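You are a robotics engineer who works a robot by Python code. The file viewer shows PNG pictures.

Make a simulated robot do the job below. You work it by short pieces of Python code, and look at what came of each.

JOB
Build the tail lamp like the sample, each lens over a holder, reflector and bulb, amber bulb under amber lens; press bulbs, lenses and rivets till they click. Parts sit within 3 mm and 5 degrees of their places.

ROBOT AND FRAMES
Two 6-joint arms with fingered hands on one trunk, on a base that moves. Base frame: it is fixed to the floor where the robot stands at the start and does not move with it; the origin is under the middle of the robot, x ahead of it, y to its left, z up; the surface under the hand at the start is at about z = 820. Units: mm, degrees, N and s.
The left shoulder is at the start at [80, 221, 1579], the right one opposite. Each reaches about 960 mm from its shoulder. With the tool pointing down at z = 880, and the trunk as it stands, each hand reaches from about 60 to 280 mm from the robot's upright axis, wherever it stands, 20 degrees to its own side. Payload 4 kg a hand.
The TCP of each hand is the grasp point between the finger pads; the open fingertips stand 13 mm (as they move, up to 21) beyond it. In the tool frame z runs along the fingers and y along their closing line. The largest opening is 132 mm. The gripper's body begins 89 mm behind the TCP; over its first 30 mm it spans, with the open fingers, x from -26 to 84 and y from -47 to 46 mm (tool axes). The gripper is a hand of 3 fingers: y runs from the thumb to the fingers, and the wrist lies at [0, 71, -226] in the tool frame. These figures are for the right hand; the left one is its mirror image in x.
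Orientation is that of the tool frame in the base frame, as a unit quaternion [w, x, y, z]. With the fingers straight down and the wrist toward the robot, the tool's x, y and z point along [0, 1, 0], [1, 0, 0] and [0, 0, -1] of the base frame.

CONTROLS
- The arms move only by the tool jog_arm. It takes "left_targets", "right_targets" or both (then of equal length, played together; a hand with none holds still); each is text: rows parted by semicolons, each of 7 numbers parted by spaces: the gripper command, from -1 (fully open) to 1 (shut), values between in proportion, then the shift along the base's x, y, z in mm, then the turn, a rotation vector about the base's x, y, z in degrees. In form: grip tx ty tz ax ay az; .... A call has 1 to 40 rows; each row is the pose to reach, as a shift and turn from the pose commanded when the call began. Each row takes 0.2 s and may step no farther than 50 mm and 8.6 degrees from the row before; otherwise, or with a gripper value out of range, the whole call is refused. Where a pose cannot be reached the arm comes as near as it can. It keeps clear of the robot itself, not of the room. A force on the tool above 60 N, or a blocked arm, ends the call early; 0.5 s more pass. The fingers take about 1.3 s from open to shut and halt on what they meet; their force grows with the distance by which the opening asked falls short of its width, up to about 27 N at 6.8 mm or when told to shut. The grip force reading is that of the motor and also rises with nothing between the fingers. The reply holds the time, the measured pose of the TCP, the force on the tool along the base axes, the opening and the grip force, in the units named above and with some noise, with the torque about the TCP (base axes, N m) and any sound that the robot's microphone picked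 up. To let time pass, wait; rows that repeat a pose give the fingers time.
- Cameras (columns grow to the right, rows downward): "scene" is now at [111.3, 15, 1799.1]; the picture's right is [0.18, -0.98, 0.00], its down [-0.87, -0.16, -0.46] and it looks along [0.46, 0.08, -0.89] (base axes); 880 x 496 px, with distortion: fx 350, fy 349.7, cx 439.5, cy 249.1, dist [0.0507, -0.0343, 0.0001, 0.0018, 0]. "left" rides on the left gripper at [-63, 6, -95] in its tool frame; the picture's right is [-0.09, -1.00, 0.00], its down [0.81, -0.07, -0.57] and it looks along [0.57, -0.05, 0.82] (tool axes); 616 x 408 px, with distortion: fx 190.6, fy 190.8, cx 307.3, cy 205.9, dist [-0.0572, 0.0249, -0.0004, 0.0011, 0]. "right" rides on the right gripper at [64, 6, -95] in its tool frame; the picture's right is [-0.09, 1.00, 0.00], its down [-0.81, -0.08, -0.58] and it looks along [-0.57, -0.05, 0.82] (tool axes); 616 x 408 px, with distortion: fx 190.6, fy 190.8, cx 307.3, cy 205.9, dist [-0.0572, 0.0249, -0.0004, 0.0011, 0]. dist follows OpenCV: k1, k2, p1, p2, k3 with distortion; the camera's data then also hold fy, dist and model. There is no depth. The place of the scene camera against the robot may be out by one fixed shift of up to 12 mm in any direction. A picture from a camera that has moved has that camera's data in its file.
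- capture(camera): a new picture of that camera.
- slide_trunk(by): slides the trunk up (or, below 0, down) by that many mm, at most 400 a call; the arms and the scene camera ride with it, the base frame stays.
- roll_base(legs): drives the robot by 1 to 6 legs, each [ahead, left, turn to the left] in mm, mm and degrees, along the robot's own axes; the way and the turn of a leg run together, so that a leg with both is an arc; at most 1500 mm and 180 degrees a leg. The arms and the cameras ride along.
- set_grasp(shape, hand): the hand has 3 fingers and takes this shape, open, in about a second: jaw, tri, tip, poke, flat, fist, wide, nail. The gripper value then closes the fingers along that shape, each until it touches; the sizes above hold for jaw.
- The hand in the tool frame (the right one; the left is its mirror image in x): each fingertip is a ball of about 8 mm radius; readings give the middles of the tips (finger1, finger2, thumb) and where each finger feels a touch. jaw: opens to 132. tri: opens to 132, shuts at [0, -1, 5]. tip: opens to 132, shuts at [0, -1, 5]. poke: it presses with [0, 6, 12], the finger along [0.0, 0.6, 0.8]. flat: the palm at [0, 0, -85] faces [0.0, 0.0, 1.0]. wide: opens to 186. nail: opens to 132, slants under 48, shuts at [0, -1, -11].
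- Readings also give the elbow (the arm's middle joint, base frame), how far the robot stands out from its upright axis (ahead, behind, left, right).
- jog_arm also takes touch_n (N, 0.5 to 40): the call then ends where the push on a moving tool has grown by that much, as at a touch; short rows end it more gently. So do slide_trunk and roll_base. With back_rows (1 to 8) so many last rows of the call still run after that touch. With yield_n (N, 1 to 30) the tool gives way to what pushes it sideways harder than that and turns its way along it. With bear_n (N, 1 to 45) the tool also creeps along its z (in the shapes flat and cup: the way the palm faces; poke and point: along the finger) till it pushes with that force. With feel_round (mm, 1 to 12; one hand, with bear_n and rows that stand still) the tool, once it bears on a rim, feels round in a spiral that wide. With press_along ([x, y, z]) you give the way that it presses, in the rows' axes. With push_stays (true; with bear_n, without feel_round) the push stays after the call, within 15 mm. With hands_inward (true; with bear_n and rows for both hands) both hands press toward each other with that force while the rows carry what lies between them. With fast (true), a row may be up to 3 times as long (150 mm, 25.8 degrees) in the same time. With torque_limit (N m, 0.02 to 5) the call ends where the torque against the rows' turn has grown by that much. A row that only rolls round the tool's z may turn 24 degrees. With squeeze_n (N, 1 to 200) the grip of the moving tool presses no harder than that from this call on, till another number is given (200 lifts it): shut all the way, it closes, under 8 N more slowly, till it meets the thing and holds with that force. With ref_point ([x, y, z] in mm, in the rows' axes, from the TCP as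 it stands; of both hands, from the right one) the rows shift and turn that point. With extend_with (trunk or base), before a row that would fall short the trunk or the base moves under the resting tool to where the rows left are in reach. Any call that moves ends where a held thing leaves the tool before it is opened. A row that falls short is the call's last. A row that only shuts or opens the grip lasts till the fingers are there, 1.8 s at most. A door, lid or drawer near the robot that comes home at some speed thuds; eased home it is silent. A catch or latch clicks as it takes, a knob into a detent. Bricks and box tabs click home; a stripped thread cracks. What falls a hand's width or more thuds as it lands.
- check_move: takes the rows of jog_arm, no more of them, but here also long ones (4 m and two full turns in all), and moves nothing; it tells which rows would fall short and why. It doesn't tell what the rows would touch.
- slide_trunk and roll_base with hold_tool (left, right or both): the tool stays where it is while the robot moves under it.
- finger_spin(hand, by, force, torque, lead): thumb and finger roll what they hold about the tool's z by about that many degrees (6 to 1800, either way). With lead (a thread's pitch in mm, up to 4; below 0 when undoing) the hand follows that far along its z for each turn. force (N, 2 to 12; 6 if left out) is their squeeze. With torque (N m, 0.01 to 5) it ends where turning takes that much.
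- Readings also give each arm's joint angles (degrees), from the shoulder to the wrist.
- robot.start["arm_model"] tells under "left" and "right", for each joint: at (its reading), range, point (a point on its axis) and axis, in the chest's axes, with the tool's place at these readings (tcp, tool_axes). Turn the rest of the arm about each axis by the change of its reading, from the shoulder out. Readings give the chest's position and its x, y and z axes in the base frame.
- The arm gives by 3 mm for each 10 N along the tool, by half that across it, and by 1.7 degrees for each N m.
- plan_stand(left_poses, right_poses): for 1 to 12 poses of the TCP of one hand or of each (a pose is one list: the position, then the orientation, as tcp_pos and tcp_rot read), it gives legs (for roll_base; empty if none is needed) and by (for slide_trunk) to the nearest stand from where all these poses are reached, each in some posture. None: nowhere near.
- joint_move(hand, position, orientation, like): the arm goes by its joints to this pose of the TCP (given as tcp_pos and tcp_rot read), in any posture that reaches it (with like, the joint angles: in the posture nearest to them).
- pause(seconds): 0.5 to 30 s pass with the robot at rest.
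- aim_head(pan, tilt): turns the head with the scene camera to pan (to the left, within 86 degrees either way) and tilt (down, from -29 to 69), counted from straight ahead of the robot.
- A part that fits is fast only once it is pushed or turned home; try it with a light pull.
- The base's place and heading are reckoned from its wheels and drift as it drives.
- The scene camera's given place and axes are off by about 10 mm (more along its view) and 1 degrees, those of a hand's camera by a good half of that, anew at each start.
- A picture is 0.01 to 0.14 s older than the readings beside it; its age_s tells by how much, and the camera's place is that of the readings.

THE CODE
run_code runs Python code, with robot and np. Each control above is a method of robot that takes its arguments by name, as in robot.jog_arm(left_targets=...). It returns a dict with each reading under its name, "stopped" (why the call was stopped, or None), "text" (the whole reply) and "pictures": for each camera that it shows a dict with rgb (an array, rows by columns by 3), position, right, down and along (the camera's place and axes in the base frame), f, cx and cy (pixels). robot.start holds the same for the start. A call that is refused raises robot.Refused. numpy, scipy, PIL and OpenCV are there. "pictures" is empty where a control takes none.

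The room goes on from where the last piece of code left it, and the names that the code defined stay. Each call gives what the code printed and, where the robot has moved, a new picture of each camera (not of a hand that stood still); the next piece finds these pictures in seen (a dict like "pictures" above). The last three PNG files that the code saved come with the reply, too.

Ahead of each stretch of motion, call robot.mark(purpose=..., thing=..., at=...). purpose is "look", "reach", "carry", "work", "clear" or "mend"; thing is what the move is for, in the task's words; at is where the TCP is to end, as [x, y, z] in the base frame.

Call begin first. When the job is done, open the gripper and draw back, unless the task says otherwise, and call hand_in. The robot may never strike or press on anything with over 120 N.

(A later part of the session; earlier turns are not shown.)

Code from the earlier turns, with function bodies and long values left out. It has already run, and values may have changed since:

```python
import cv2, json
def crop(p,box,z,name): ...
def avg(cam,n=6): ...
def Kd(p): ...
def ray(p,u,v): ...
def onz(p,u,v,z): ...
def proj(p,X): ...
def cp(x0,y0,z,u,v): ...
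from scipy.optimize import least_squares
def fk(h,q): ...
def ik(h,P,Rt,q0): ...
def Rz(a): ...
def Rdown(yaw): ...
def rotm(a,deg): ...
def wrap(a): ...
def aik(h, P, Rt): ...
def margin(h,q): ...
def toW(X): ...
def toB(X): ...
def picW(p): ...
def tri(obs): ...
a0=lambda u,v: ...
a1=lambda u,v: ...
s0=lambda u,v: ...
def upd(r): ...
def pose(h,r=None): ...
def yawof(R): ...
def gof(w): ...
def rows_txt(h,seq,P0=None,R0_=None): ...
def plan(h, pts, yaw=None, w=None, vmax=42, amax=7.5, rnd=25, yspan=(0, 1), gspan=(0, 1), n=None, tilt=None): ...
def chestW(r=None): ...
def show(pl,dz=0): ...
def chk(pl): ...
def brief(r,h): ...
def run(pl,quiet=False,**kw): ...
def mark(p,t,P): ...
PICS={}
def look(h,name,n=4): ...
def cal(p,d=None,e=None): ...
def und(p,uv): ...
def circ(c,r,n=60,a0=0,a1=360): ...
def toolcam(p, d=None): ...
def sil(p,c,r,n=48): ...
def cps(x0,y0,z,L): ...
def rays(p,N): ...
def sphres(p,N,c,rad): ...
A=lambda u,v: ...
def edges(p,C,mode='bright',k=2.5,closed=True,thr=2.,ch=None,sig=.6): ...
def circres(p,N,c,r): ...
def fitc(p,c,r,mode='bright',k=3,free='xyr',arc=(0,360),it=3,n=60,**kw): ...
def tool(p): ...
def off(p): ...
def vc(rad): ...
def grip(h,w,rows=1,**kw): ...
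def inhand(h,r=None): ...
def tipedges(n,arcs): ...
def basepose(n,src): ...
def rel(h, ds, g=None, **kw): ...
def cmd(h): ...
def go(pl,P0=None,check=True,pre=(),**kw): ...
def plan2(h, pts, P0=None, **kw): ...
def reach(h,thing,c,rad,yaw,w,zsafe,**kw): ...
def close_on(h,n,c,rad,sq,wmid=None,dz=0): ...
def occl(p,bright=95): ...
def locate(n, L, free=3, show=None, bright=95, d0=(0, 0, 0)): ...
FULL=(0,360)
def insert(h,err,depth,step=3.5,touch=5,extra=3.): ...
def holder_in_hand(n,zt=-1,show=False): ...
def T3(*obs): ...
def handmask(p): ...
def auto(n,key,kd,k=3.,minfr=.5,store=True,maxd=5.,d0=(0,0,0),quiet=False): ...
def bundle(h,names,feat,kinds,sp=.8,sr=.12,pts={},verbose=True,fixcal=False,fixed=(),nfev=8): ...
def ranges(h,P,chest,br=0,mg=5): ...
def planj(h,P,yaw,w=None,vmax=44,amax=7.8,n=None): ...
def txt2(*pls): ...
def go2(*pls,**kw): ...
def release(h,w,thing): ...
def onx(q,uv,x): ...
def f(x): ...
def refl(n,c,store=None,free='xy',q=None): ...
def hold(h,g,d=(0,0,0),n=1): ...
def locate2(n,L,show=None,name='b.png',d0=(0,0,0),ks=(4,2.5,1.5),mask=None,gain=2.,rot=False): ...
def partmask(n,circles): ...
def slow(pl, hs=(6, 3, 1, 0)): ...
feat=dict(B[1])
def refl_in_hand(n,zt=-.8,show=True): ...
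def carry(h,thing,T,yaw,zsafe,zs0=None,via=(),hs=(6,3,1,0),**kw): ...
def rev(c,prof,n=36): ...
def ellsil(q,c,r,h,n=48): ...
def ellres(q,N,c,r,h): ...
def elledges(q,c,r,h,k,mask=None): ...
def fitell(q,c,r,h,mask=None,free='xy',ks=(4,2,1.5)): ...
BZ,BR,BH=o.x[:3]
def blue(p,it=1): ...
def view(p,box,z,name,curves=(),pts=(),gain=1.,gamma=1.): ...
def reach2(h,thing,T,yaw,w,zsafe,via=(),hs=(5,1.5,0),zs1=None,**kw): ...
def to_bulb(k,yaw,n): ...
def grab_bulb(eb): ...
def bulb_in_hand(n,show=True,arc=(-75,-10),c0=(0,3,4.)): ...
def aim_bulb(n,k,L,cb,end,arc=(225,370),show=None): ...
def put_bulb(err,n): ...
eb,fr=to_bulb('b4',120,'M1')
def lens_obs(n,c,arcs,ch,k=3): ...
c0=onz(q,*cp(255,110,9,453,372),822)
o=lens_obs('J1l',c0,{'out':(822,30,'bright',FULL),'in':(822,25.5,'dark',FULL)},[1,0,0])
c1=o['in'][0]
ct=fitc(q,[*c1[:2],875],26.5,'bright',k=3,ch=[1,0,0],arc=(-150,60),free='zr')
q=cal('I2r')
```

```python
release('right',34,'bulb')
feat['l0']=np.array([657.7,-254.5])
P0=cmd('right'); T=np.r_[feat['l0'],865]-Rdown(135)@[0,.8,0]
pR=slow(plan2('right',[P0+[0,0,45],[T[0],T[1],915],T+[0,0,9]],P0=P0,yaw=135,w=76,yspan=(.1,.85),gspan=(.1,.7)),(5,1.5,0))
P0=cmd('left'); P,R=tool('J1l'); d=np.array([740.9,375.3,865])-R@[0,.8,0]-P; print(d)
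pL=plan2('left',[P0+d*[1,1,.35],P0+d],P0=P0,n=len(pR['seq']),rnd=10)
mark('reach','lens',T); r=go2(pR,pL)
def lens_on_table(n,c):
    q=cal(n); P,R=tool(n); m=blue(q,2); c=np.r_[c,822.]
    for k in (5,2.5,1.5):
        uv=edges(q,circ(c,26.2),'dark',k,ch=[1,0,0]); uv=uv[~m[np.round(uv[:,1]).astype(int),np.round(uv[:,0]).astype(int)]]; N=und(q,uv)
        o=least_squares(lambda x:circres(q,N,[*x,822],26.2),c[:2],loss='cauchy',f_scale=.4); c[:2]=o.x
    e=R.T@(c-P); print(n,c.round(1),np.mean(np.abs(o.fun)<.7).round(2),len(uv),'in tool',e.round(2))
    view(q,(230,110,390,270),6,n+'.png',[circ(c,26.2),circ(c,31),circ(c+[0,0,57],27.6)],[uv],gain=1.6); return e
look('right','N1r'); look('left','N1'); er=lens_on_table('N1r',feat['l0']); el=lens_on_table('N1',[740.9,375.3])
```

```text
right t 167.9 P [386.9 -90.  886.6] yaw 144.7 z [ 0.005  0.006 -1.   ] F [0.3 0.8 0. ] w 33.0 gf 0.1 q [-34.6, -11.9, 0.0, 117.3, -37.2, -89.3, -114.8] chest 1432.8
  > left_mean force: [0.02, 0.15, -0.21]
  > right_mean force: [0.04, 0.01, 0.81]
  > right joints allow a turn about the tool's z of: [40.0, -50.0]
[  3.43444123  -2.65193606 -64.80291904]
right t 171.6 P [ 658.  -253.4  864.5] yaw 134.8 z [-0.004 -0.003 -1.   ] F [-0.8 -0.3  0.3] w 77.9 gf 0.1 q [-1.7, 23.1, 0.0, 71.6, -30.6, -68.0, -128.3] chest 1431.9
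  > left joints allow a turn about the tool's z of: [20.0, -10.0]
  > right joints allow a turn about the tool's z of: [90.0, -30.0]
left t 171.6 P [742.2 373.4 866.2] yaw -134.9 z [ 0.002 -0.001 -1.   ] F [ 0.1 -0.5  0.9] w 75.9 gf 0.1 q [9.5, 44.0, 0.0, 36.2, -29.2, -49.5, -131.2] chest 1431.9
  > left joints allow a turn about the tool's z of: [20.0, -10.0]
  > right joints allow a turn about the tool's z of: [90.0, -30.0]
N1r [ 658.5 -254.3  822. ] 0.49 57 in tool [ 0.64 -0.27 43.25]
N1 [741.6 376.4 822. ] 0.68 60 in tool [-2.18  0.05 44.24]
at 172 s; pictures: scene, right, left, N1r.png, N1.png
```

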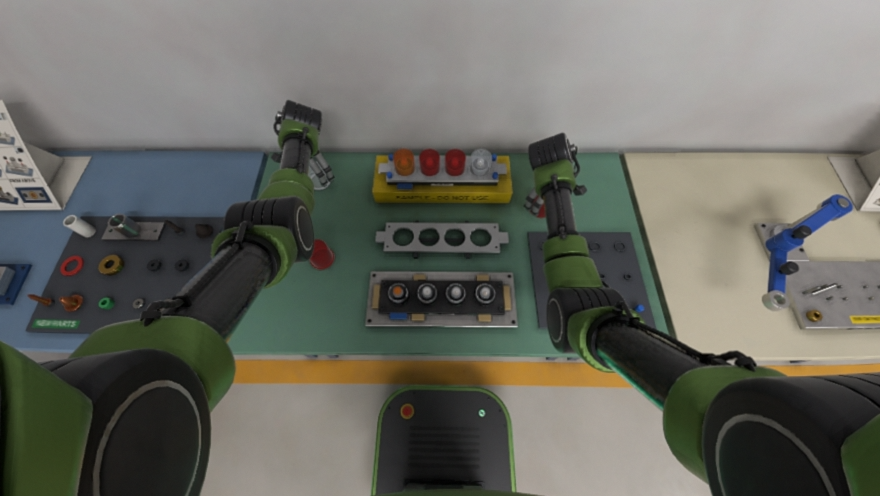

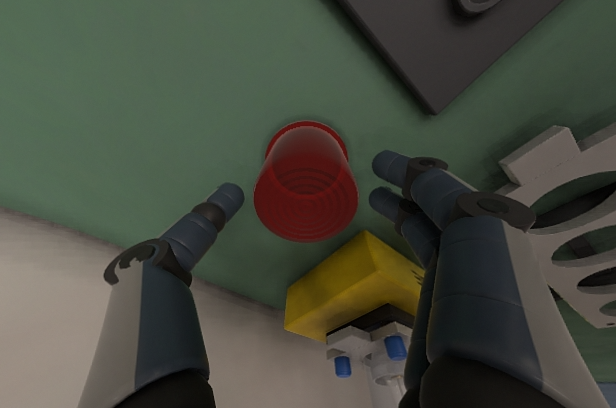

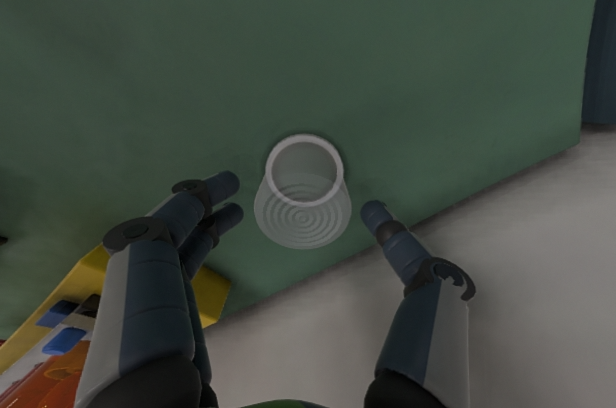

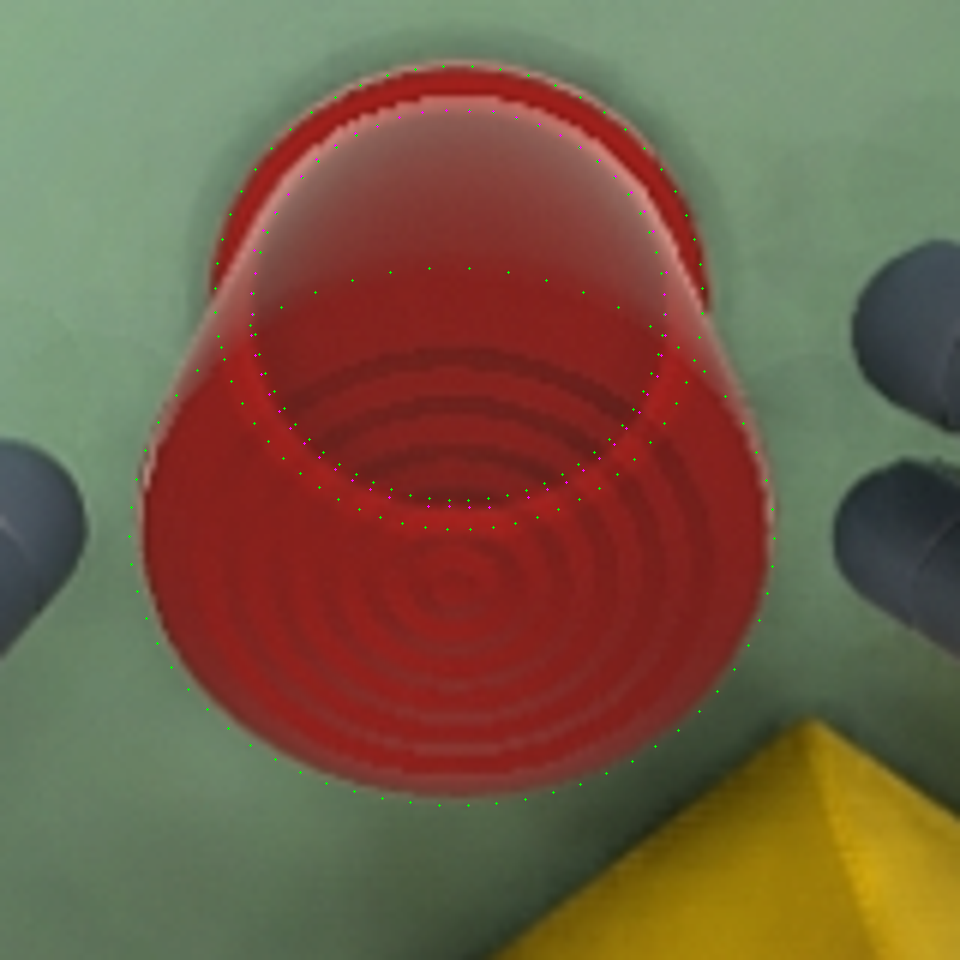

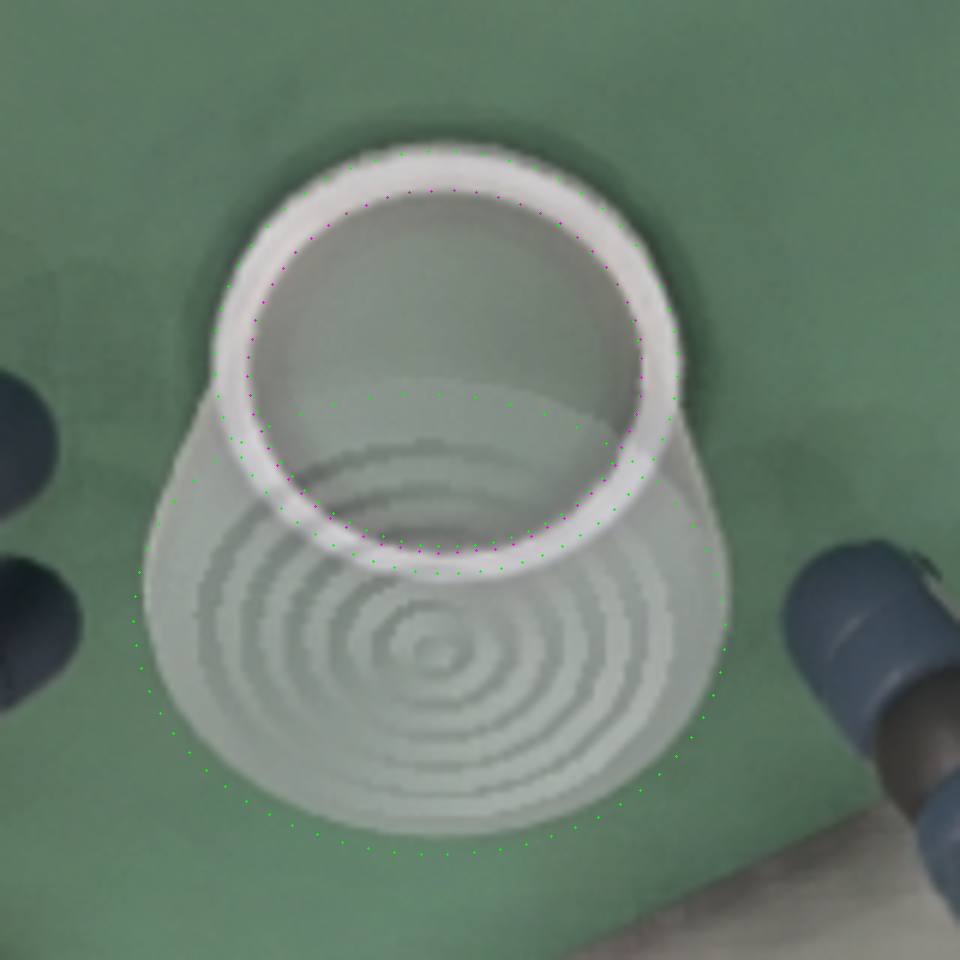

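```python
dl=pose('left')[1]@[-1.3,-.6,0]; dr=pose('right')[1]@[.3,-.9,0]
r=go2(hold('left',[gof(70),gof(66),1.],dl),hold('right',[gof(70),gof(66),1.],dr),squeeze_n=18)
look('left','N2'); look('right','N2r')
P0=cmd('left'); T=np.r_[feat['s4']+[0,.2],921]-Rdown(-170)@[0,1,0]
pL=slow(plan2('left',[[P0[0]-10,P0[1]-10,950],[560,235,958],[470,-20,958],[T[0]+5,T[1]+4,956],T+[0,0,12]],P0=P0,yaw=-170,yspan=(.08,.9),rnd=30),(8,4,1.5,0))
P0=cmd('right'); pR=plan2('right',[P0+[0,0,60],[600,-310,950]],P0=P0,n=len(pL['seq'])-4)
print([q[1].round().tolist() for q in pL['seq']])
print(robot.check_move(**txt2(pL,pR))['text'])
```

```text
left t 173.7 P [741.  376.4 865. ] yaw -134.9 z [ 0.002 -0.001 -1.   ] F [ 0.4 -0.2  0. ] w 48.7 gf 18.3 q [9.7, 43.7, 0.0, 36.7, -29.0, -49.6, -131.6] chest 1431.9
  > left_mean force: [0.13, 0.09, 0.01]
  > left_touch: [[-10.1, 28.7, 5.4], [9.1, 28.0, 5.2], [1.1, -24.6, 2.6]]
  > right_mean force: [0.02, -0.07, 0.22]
  > right_touch: [[10.0, 28.5, 5.4], [-8.8, 27.9, 5.5], [0.2, -24.6, 2.7]]
  > left joints allow a turn about the tool's z of: [20.0, -10.0]
  > right joints allow a turn about the tool's z of: [90.0, -30.0]
right t 173.7 P [ 657.6 -254.8  865. ] yaw 134.8 z [-0.004 -0.003 -1.   ] F [-0.  -0.5 -0.5] w 48.4 gf 17.8 q [-1.6, 23.1, 0.0, 71.4, -30.6, -67.8, -128.3] chest 1431.9
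  > left_mean force: [0.13, 0.09, 0.01]
  > left_touch: [[-10.1, 28.7, 5.4], [9.1, 28.0, 5.2], [1.1, -24.6, 2.6]]
  > right_mean force: [0.02, -0.07, 0.22]
  > right_touch: [[10.0, 28.5, 5.4], [-8.8, 27.9, 5.5], [0.2, -24.6, 2.7]]
  > left joints allow a turn about the tool's z of: [20.0, -10.0]
  > right joints allow a turn about the tool's z of: [90.0, -30.0]
[[739.0, 374.0, 881.0], [736.0, 370.0, 914.0], [718.0, 356.0, 946.0], [685.0, 331.0, 952.0], [652.0, 305.0, 954.0], [619.0, 280.0, 955.0], [586.0, 255.0, 957.0], [559.0, 223.0, 958.0], [542.0, 185.0, 958.0], [528.0, 146.0, 958.0], [515.0, 106.0, 958.0], [501.0, 67.0, 958.0], [487.0, 28.0, 958.0], [470.0, -11.0, 958.0], [443.0, -42.0, 957.0], [411.0, -69.0, 955.0], [392.0, -85.0, 946.0], [388.0, -88.0, 933.0], [388.0, -88.0, 929.0], [388.0, -88.0, 925.0], [388.0, -88.0, 922.0], [388.0, -88.0, 921.0]]
every row is in reach
left fingertips at the last pose, as now bent (base frame): [[451.0, 11.0, 916.0], [465.0, -9.0, 916.0], [513.0, 35.0, 918.0]]
right fingertips at the last pose, as now bent (base frame): [[731.0, -106.0, 945.0], [741.0, -84.0, 945.0], [795.0, -119.0, 947.0]]
at 174 s; pictures: scene, right, left
```

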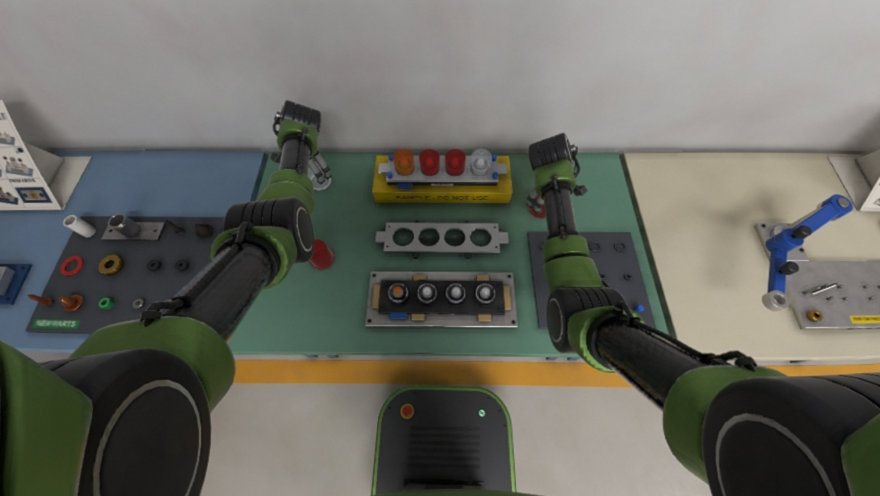

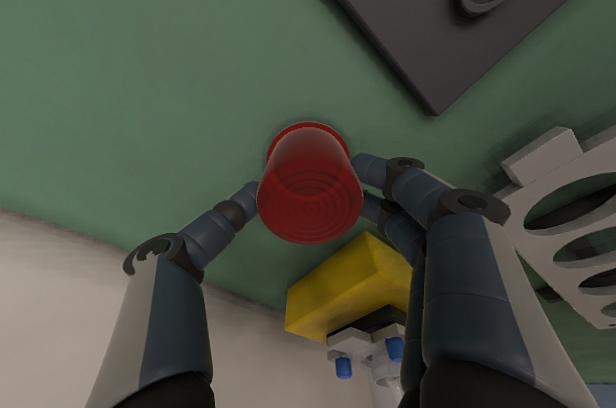

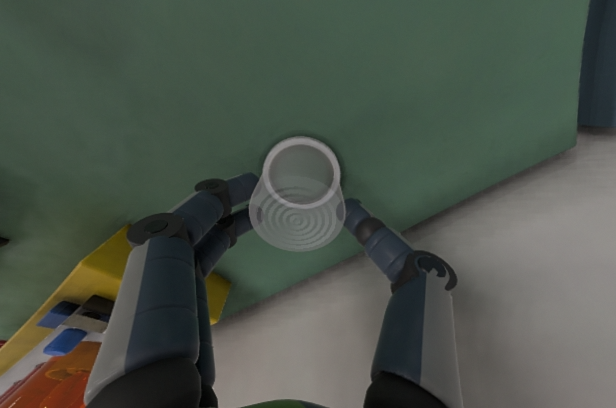

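```python
def lens_in_hand(n,zb=43.,show=True,mode='any',ch=None):
    q=toolcam(n); sg=1 if PICS[n]['h']=='right' else -1; a0=0 if sg>0 else 180
    b,rb,uv,e,fr=fitc(q,[0,2,zb],31.4,mode,k=3,arc=(a0-65,a0+65),free='xy',n=40,ch=ch)
    t,rt,uv2,e2,fr2=fitc(q,[0,2,zb-56.5],27.2,'any',k=3.5,arc=(a0+130,a0+230),free='xy',n=40)
    print(n,'foot',b.round(2),e,fr,'top',t.round(2),e2,fr2)
    if show: view(q,(235,110,380,260),7,'a.png',[circ(b,rb),circ(t,rt)],[uv,uv2],gain=1.6)
    return t,b
for n in ['N1r','N2r','N1','N2']: t,b=lens_in_hand(n,43.3,n=='N2')
P0=cmd('left'); T=np.r_[feat['s4']+[0,.2],921]-Rdown(-170)@[0,b[1],0]
pL=slow(plan2('left',[[P0[0]-10,P0[1]-10,950],[560,235,958],[470,-20,958],[T[0]+5,T[1]+4,956],T+[0,0,12]],P0=P0,yaw=-170,yspan=(.08,.9),rnd=30),(8,4,1.5,0))
P0=cmd('right'); pR=plan2('right',[P0+[0,0,60],[600,-310,950]],P0=P0,n=len(pL['seq'])-4)
mark('carry','clear lens',T); r=go2(pL,pR)
look('left','N3'); t,b=lens_in_hand('N3',43.3)
view(cal('N3'),(200,20,440,270),4.5,'b.png',gain=2)
```

```text
N1r foot [ 2.00e-02 -3.20e-01  4.33e+01] 0.17 1.0 top [  1.18  -0.11 -13.2 ] 0.11 1.0
N2r foot [-0.7   0.98 43.3 ] 0.21 0.98 top [ -0.91   1.46 -13.2 ] 0.13 1.0
N1 foot [-2.51  0.12 43.3 ] 0.37 0.88 top [ -5.26  -0.06 -13.2 ] 0.15 1.0
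N2 foot [-0.7   2.26 43.3 ] 0.33 0.88 top [ -2.73   2.57 -13.2 ] 0.16 1.0
left t 179.3 P [390.3 -87.1 922.1] yaw -169.8 z [ 0.001  0.006 -1.   ] F [ 0.3  0.1 -0.9] w 48.5 gf 18.0 q [-53.4, 4.5, 0.0, 106.4, -35.3, -90.4, -123.5] chest 1431.8
  > left_touch: [[-9.7, 27.9, 5.0], [8.9, 27.7, 5.4], [1.5, -25.7, 3.6]]
  > right_touch: [[8.8, 28.0, 4.7], [-9.3, 28.5, 5.0], [0.2, -25.5, 3.2]]
  > left joints allow a turn about the tool's z of: [40.0, -40.0]
  > right joints allow a turn about the tool's z of: [60.0, -20.0]
right t 179.3 P [ 599.6 -309.2  950.5] yaw 134.8 z [-0.004 -0.003 -1.   ] F [ 0.2 -0.6 -0.1] w 48.4 gf 17.6 q [4.6, 15.9, 0.0, 96.3, -25.3, -80.7, -142.5] chest 1431.8
  > left_touch: [[-9.7, 27.9, 5.0], [8.9, 27.7, 5.4], [1.5, -25.7, 3.6]]
  > right_touch: [[8.8, 28.0, 4.7], [-9.3, 28.5, 5.0], [0.2, -25.5, 3.2]]
  > left joints allow a turn about the tool's z of: [40.0, -40.0]
  > right joints allow a turn about the tool's z of: [60.0, -20.0]
N3 foot [-0.49  1.84 43.3 ] 0.28 0.95 top [ -2.47   2.26 -13.2 ] 0.13 1.0
at 179 s; pictures: scene, right, left, a.png, b.png
```

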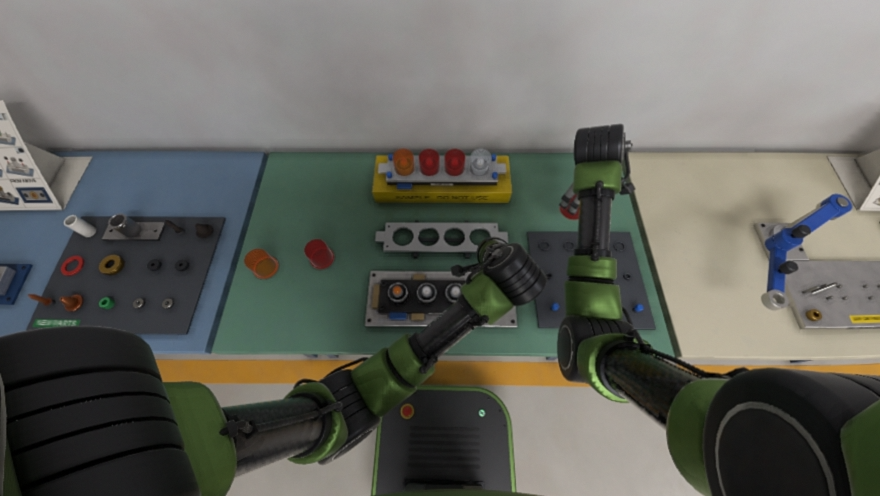

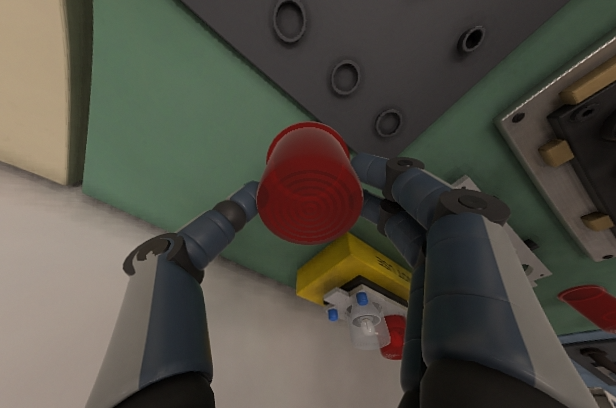

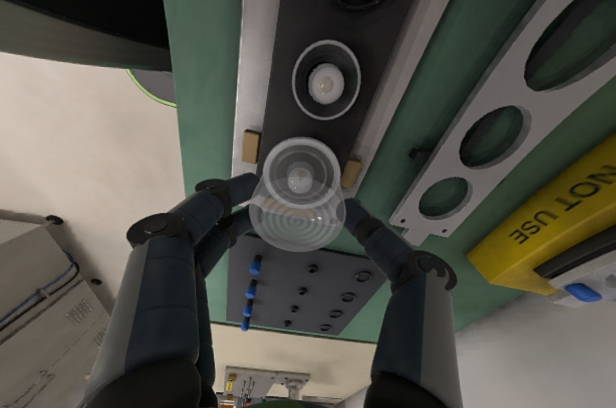

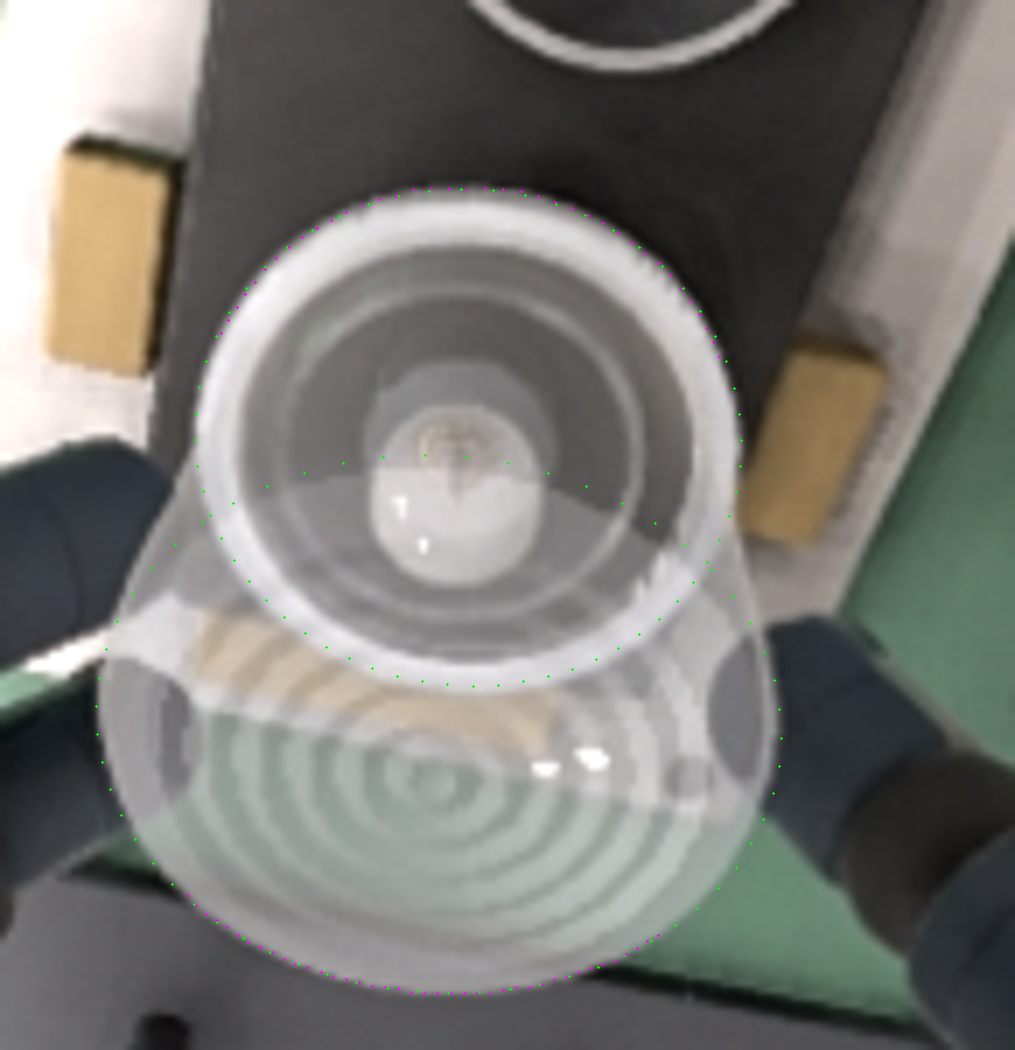

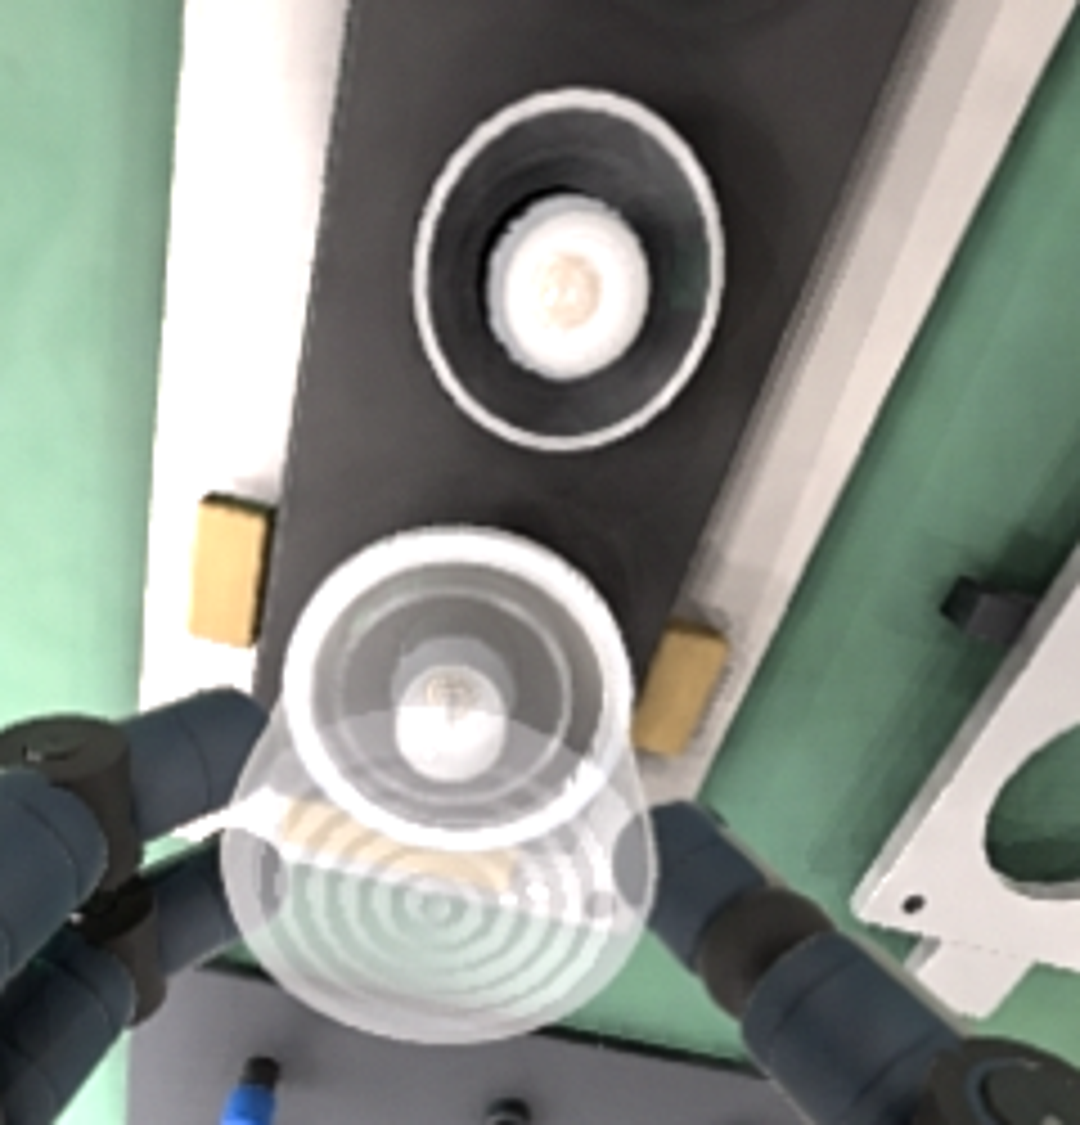

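```python
def lens_in_hand(n,zb=45.,show=True,mode='any',ch=None):
    q=toolcam(n); sg=1 if PICS[n]['h']=='right' else -1; a0=0 if sg>0 else 180
    b,rb,uv,e,fr=fitc(q,[0,2,zb],31.4,mode,k=3,arc=(a0-65,a0+65),free='xy',n=40,ch=ch)
    t,rt,uv2,e2,fr2=fitc(q,[0,2,zb-56.5],27.2,'any',k=4.5,arc=(a0+130,a0+230),free='xy',n=40)
    N1,N2=und(q,uv),und(q,uv2)
    o=least_squares(lambda x:np.r_[circres(q,N1,x[:3],31.4),circres(q,N2,[x[3],x[4],x[2]-56.5],27.2),(x[3]*.7+x[0]*.3)*10],[0,2,zb,0,2],loss='soft_l1')
    b=o.x[:3]; t=np.array([o.x[3],o.x[4],o.x[2]-56.5]); print(n,'foot',b.round(2),e,fr,'top',t.round(2),e2,fr2)
    if show: view(q,(235,110,380,260),7,'a.png',[circ(b,rb),circ(t,rt)],[uv,uv2],gain=1.6)
    return t,b
t,b=lens_in_hand('N3',show=False)
# reflector rims against the housing, from right-hand pictures
for n,k,L in [('M2','s4',[('o1','bo'),('o2','bo'),('s4','so',(170,310))]),('M3','s4',[('o1','bo'),('o2','bo'),('s4','so',(190,300))]),('L2','s4',[('o2','bo'),('s3','so',(190,310)),('s4','so',(100,200))]),('L3','s3',[('o2','bo'),('s3','so',(200,310)),('s4','so',(100,200))]),('K2','s3',[('s2','so',(200,320)),('s3','so',(110,200))])]:
    d=locate2(n,L); q=cal(n); own=(n,k) in [('M2','s4'),('M3','s4'),('L3','s3')]
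    c,rr,uv,e,fr=fitc(q,np.r_[feat[k],871.8]+d,21,'dark',k=2.5,ch=[1,0,0],arc=(200,360) if own else FULL,free='xy'); print('   =>',n,k,(c-d)[:2]-feat[k],e,fr)
q=cal('N3'); P,R=tool('N3')
c3,r3,uv3,e,fr=fitc(q,np.r_[feat['s3'],870],20.7,'dark',k=5,ch=[1,0,0],free='xyz'); print('s3',c3-np.r_[feat['s3'],871.8],e,fr)
c4,r4,uv4,e,fr=fitc(q,np.r_[feat['s4']+c3[:2]-feat['s3'],c3[2]],21.4,'ridge',k=2.5,ch=[1,0,0],free='xy',sig=.8); print('s4',c4-np.r_[feat['s4'],871.8],e,fr)
print(P+R@b-c4,P+R@b-(c3+np.r_[feat['s4']-feat['s3'],0]),P-cmd('left'))
view(q,(250,120,350,220),9,'a.png',[circ(c4,21.4)],[uv4],gain=1.6)
```

```text
N3 foot [2.000e-02 1.910e+00 4.536e+01] 0.22 1.0 top [ -0.     2.26 -11.14] 0.11 1.0
shift [-0.44 -1.07  0.26] n 89 in 0.91
   o1bo [0.2 0. ] 24   o2bo [0.1 0.2] 24   s4so [-0.2 -0.4] 40
   => M2 s4 [1.26475849 0.8069494 ] 0.09 0.8
shift [-0.24 -1.19  0.67] n 89 in 0.97
   o1bo [ 0.1 -0.1] 24   o2bo [-0.1  0.1] 24   s4so [-0.  0.] 40
   => M3 s4 [1.28394221 0.59525156] 0.13 0.67
shift [ 0.14 -0.82  0.33] n 117 in 0.83
   o2bo [0.4 0. ] 24   s3so [ 0.  -0.2] 48   s4so [0.1 0.7] 44
   => L2 s4 [ 1.31592531 -0.75521704] 0.09 1.0
shift [-0.55  0.32  0.82] n 111 in 0.85
   o2bo [ 0.2 -0.1] 23   s3so [-0.2 -0.1] 42   s4so [0.1 0.7] 45
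   => L3 s3 [-0.79832564  0.9683996 ] 0.36 0.42
shift [-2.35 -3.27 19.83] n 47 in 0.79
   s2so [-0.   0.1] 33   s3so [-0.3 -0.3] 13
   => K2 s3 [-0.19033771  0.34191261] 0.22 0.2
s3 [ 0.25159543  0.24463689 -1.42494282] 0.08 1.0
s4 [ 0.61596477 -1.38318628 -1.42494282] 0.22 0.58
[0.45503787 3.05156568 6.56274255] [0.81940721 1.42374252 6.56274255] [0.76271019 0.76229144 0.74705532]
at 179 s; pictures: scene, a.png
```

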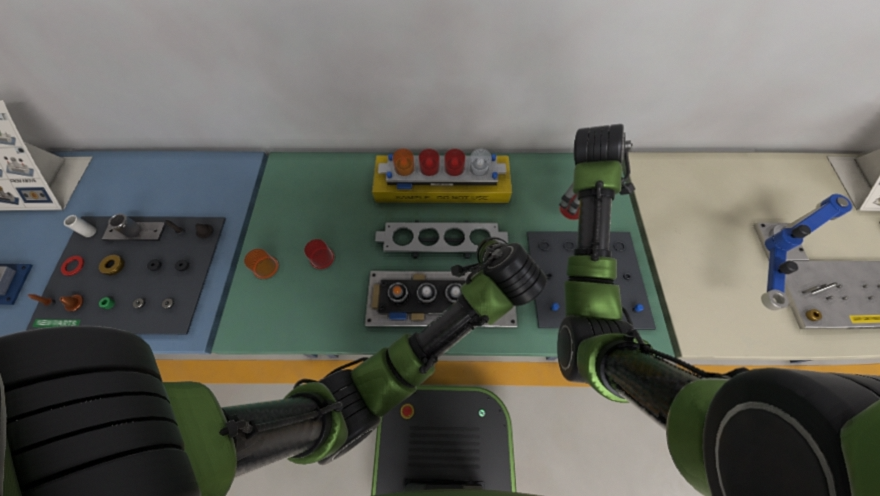

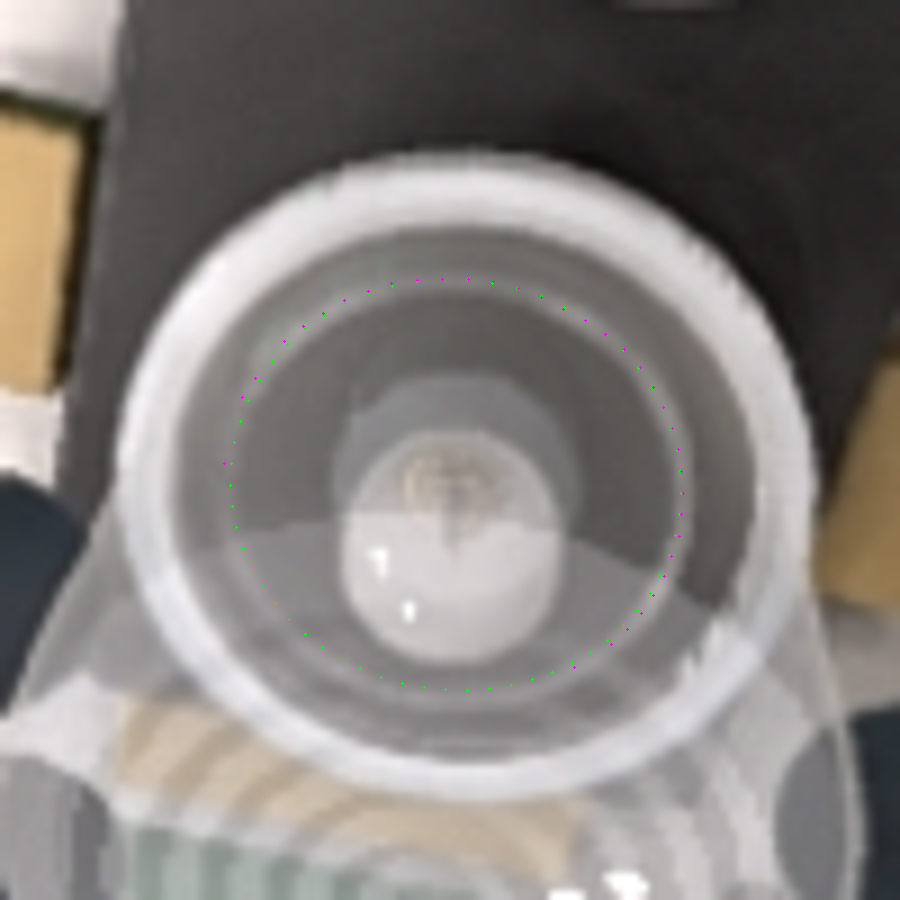

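```python
# corners of the fixture blocks as fixed marks, from right-hand pictures
def corner(p,uv,win=3):
    g=cv2.GaussianBlur(p['rgb'].astype(np.float32)@np.array([1,.3,-1.],np.float32),(0,0),.6)
    c=cv2.cornerSubPix(g,np.array([[uv]],np.float32),(win,win),(-1,-1),(3,40,.01)); return c[0,0]
q=cal('N3')
for k in ['s3','s4']:
    for z in (882.5,):
        c1,uv,e,fr=fitell(q,np.r_[feat[k],z],BR,BH,ks=(3,1.5,1.2)); print('bulb',k,(c1[:2]-feat[k]).round(2),e,fr)
for z in (869.5,870.4):
    c,rr,uv,e,fr=fitc(q,np.r_[feat['s4']+[0,-1],z],11.9,'bright',k=2,ch=[1,0,0],arc=(20,170),free='xy'); print('holder4',z,(c[:2]-feat['s4']).round(2),e,fr)
    c,rr,uv,e,fr=fitc(q,np.r_[feat['s3'],z],11.9,'bright',k=2,ch=[1,0,0],free='xy'); print('holder3',z,(c[:2]-feat['s3']).round(2),e,fr)
P,R=tool('N3'); print('foot',(P+R@b)-np.r_[feat['s4'],0])
d=locate2('N3',[('z4','bz'),('z3','bz'),('z2','bz'),('k1','bh'),('k2','bh')],d0=(0,0,-1.5))
```

```text
bulb s3 [0.64 0.05] 0.29 0.73
bulb s4 [0.35 0.1 ] 0.16 1.0
holder4 869.5 [ 0.43 -0.93] 0.23 1.0
holder3 869.5 [ 0.47 -0.33] 0.23 1.0
holder4 870.4 [ 0.36 -0.59] 0.23 1.0
holder3 870.4 [ 0.41 -0.34] 0.23 0.98
foot [  1.07100264   1.6683794  876.93779974]
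shift [-0.6  -0.2  -0.18] n 140 in 0.99
   z4bz [0.2 0.2] 45   z3bz [-0.6 -0.2] 47   z2bz [-1.4 -0.5] 9   k1bh [ 0.6 -0.3] 14   k2bh [ 0.5 -0.1] 24
at 179 s; pictures: none, as the robot has not moved
```

```python
mark('work','clear lens',pose('left')[0]+[-1,-2,-34])
r=insert('left',[.9,1.85,5],29,touch=6,step=4.5)
look('left','N4'); t,b=lens_in_hand('N4'); print(cmd('left'),tool('N4')[0])
```

```text
left t 181.9 P [389.8 -89.1 890. ] yaw -169.8 z [-0.001  0.004 -1.   ] F [-0.2 -0.9 -1. ] w 48.5 gf 18.0 q [-53.5, 3.6, 0.0, 101.9, -35.4, -86.1, -120.2] chest 1431.7
  > left_touch: [[-10.0, 28.0, 5.1], [8.8, 27.7, 3.8], [0.5, -26.4, 4.1]]
  > right_touch: [[8.8, 28.1, 5.5], [-9.1, 28.2, 4.6], [0.2, -24.8, 2.5]]
  > left joints allow a turn about the tool's z of: [40.0, -50.0]
  > heard: snap
  > stopped in row 9 (left hand): the force on the tool changed by as much as was asked; the commanded pose now lies on the row's line, as far along as the tool got
  STOPPED stopped in row 9 (left hand): the force on the tool changed by as much as was asked; the commanded pose now lies on the row's line, as far along as the tool got
N4 foot [ 0.11  2.01 45.16] 0.21 1.0 top [ -0.04   2.1  -11.34] 0.11 1.0
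[388.85569375 -89.21098222 888.99848715] [388.76038886 -88.44150294 887.29702735]
at 182 s; pictures: scene, left, a.png
```

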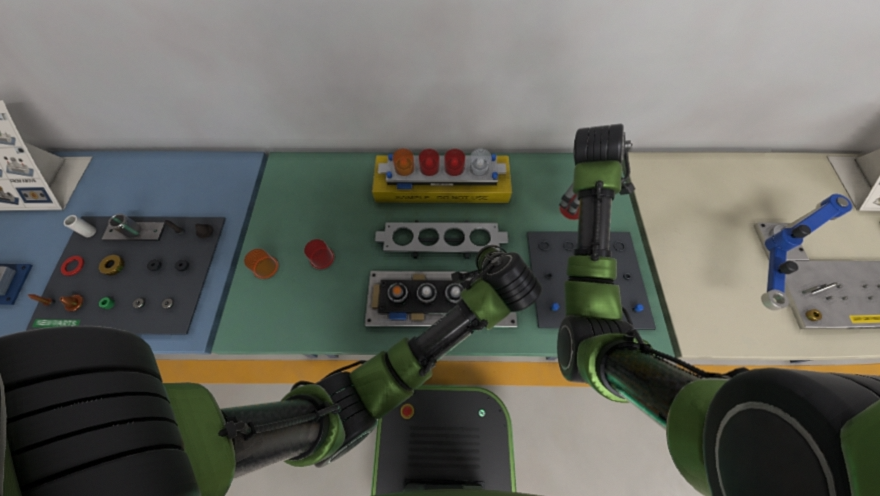

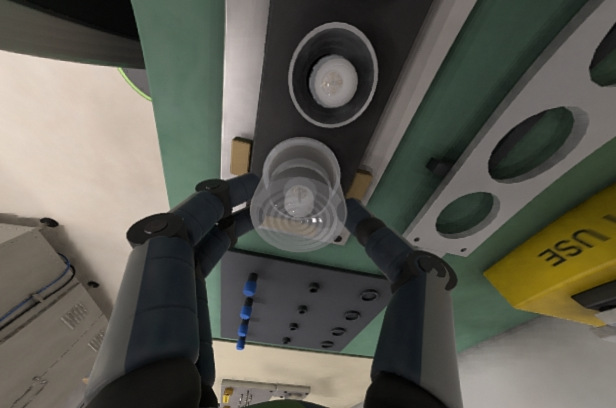

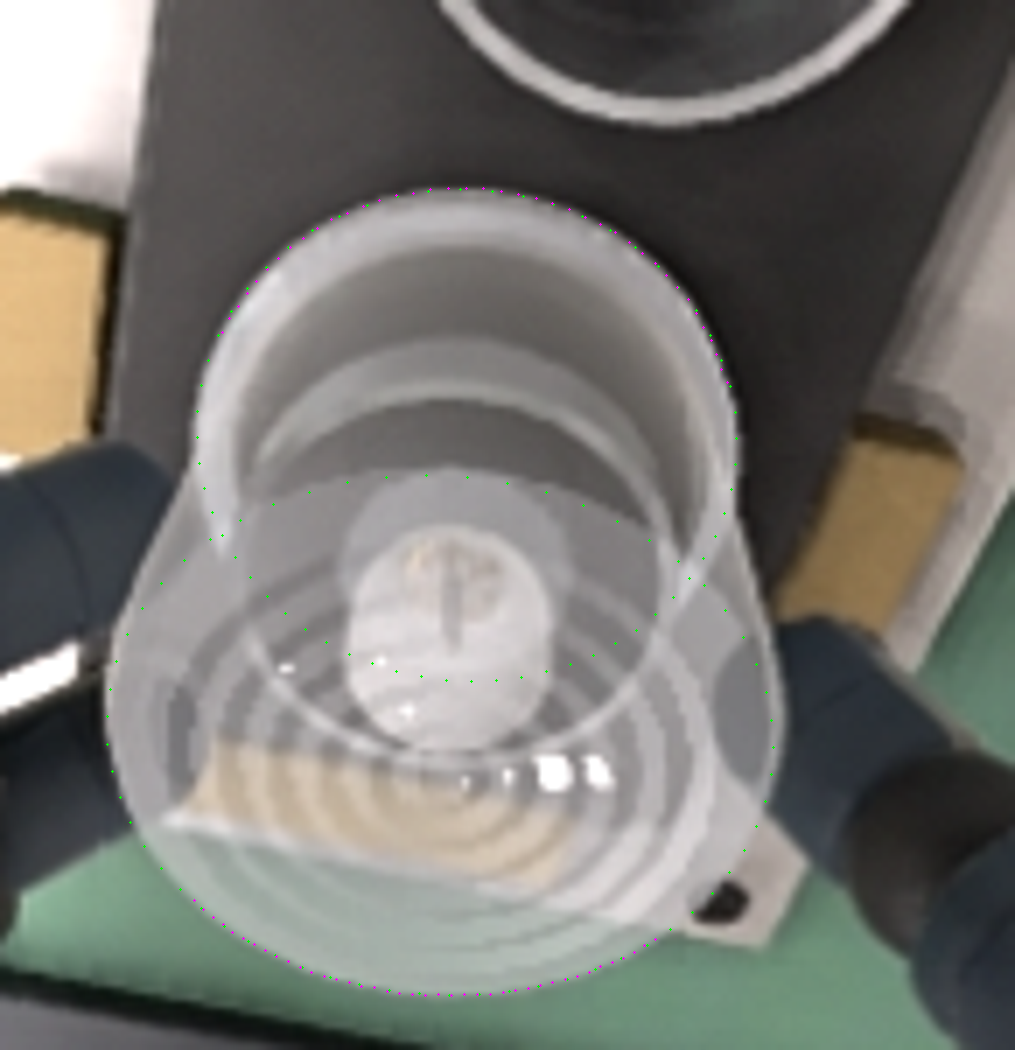

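```python
mark('work','clear lens',pose('left')[0]+[0,0,2])
c0=cmd('left')
r=rel('left',[[0,0,1],[0,0,2],[0,0,2],[0,0,2]],touch_n=4)
print(cmd('left')-c0)
```

```text
left t 182.8 P [389.4 -89.3 890. ] yaw -169.8 z [-0.001  0.004 -1.   ] F [-0.4  0.4 -1.7] w 48.5 gf 18.7 q [-53.6, 3.7, 0.0, 101.9, -35.4, -86.3, -120.2] chest 1431.7
  > left_mean force: [0.01, -0.06, -2.37]
  > left_touch: [[-9.6, 27.7, 5.3], [9.3, 28.2, 4.5], [1.5, -25.9, 4.1]]
  > right_mean force: [0.18, 0.15, -0.49]
  > right_touch: [[9.4, 28.8, 5.4], [-8.4, 27.7, 5.0], [0.0, -24.7, 3.8]]
  > left joints allow a turn about the tool's z of: [40.0, -50.0]
[-0.06530109 -0.01321402  2.0000084 ]
at 183 s; pictures: scene
```

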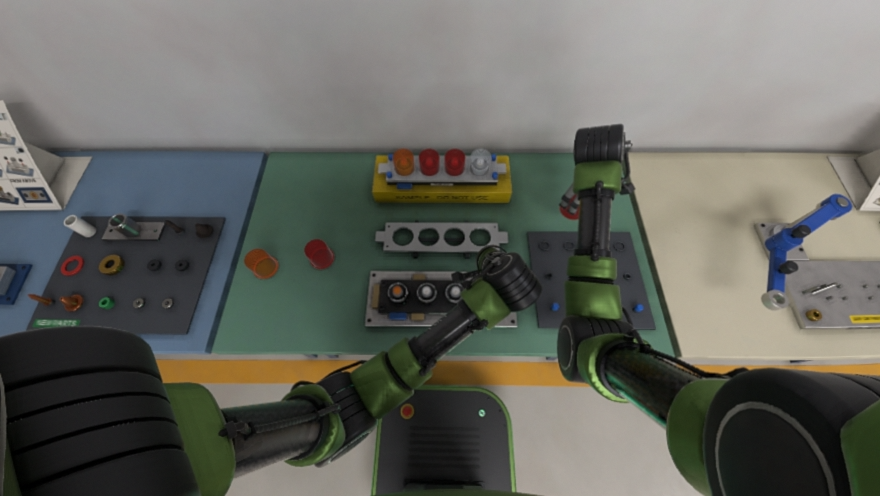

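```python
for k,c in [('l1',[495,326]),('la',[465,460])]:
    for n in ['J1','K2','A5','E0','L0']:
        try:
            q=cal(n); 
            if n=='L0' and k=='l1': continue
            if n=='E0' and k=='la': continue
            a=fitc(q,[*c,824],26.1,'dark',k=4,ch=[1,0,0],free='xy'); print(k,n,a[0].round(1),a[3:])
        except Exception as ex: print(k,n,'-')
t,b=lens_in_hand('N2r',44.5,show=False)
view(cal('K2'),(290,290,400,390),9,'a.png',[circ([495,326,822],31.3),circ([495,326,879],27.2),circ([465,460,822],31.3),circ([465,460,879],27.2)],gain=1.5)
```

```text
l1 J1 [493.6 330.1 824. ] (0.15, np.float64(1.0))
l1 K2 [494.2 330.5 824. ] (0.14, np.float64(1.0))
l1 A5 [492.3 327.  824. ] (0.17, np.float64(1.0))
l1 E0 [494.3 325.4 824. ] (0.22, np.float64(0.85))
la J1 [464.2 470.2 824. ] (0.11, np.float64(1.0))
la K2 [464.8 470.9 824. ] (0.18, np.float64(0.98))
la A5 [463.2 465.9 824. ] (0.12, np.float64(1.0))
la L0 [465.2 461.7 824. ] (0.32, np.float64(0.35))
N2r foot [-0.53  1.05 42.27] 0.23 0.92 top [  0.23   1.54 -14.23] 0.15 1.0
at 183 s; pictures: a.png
```

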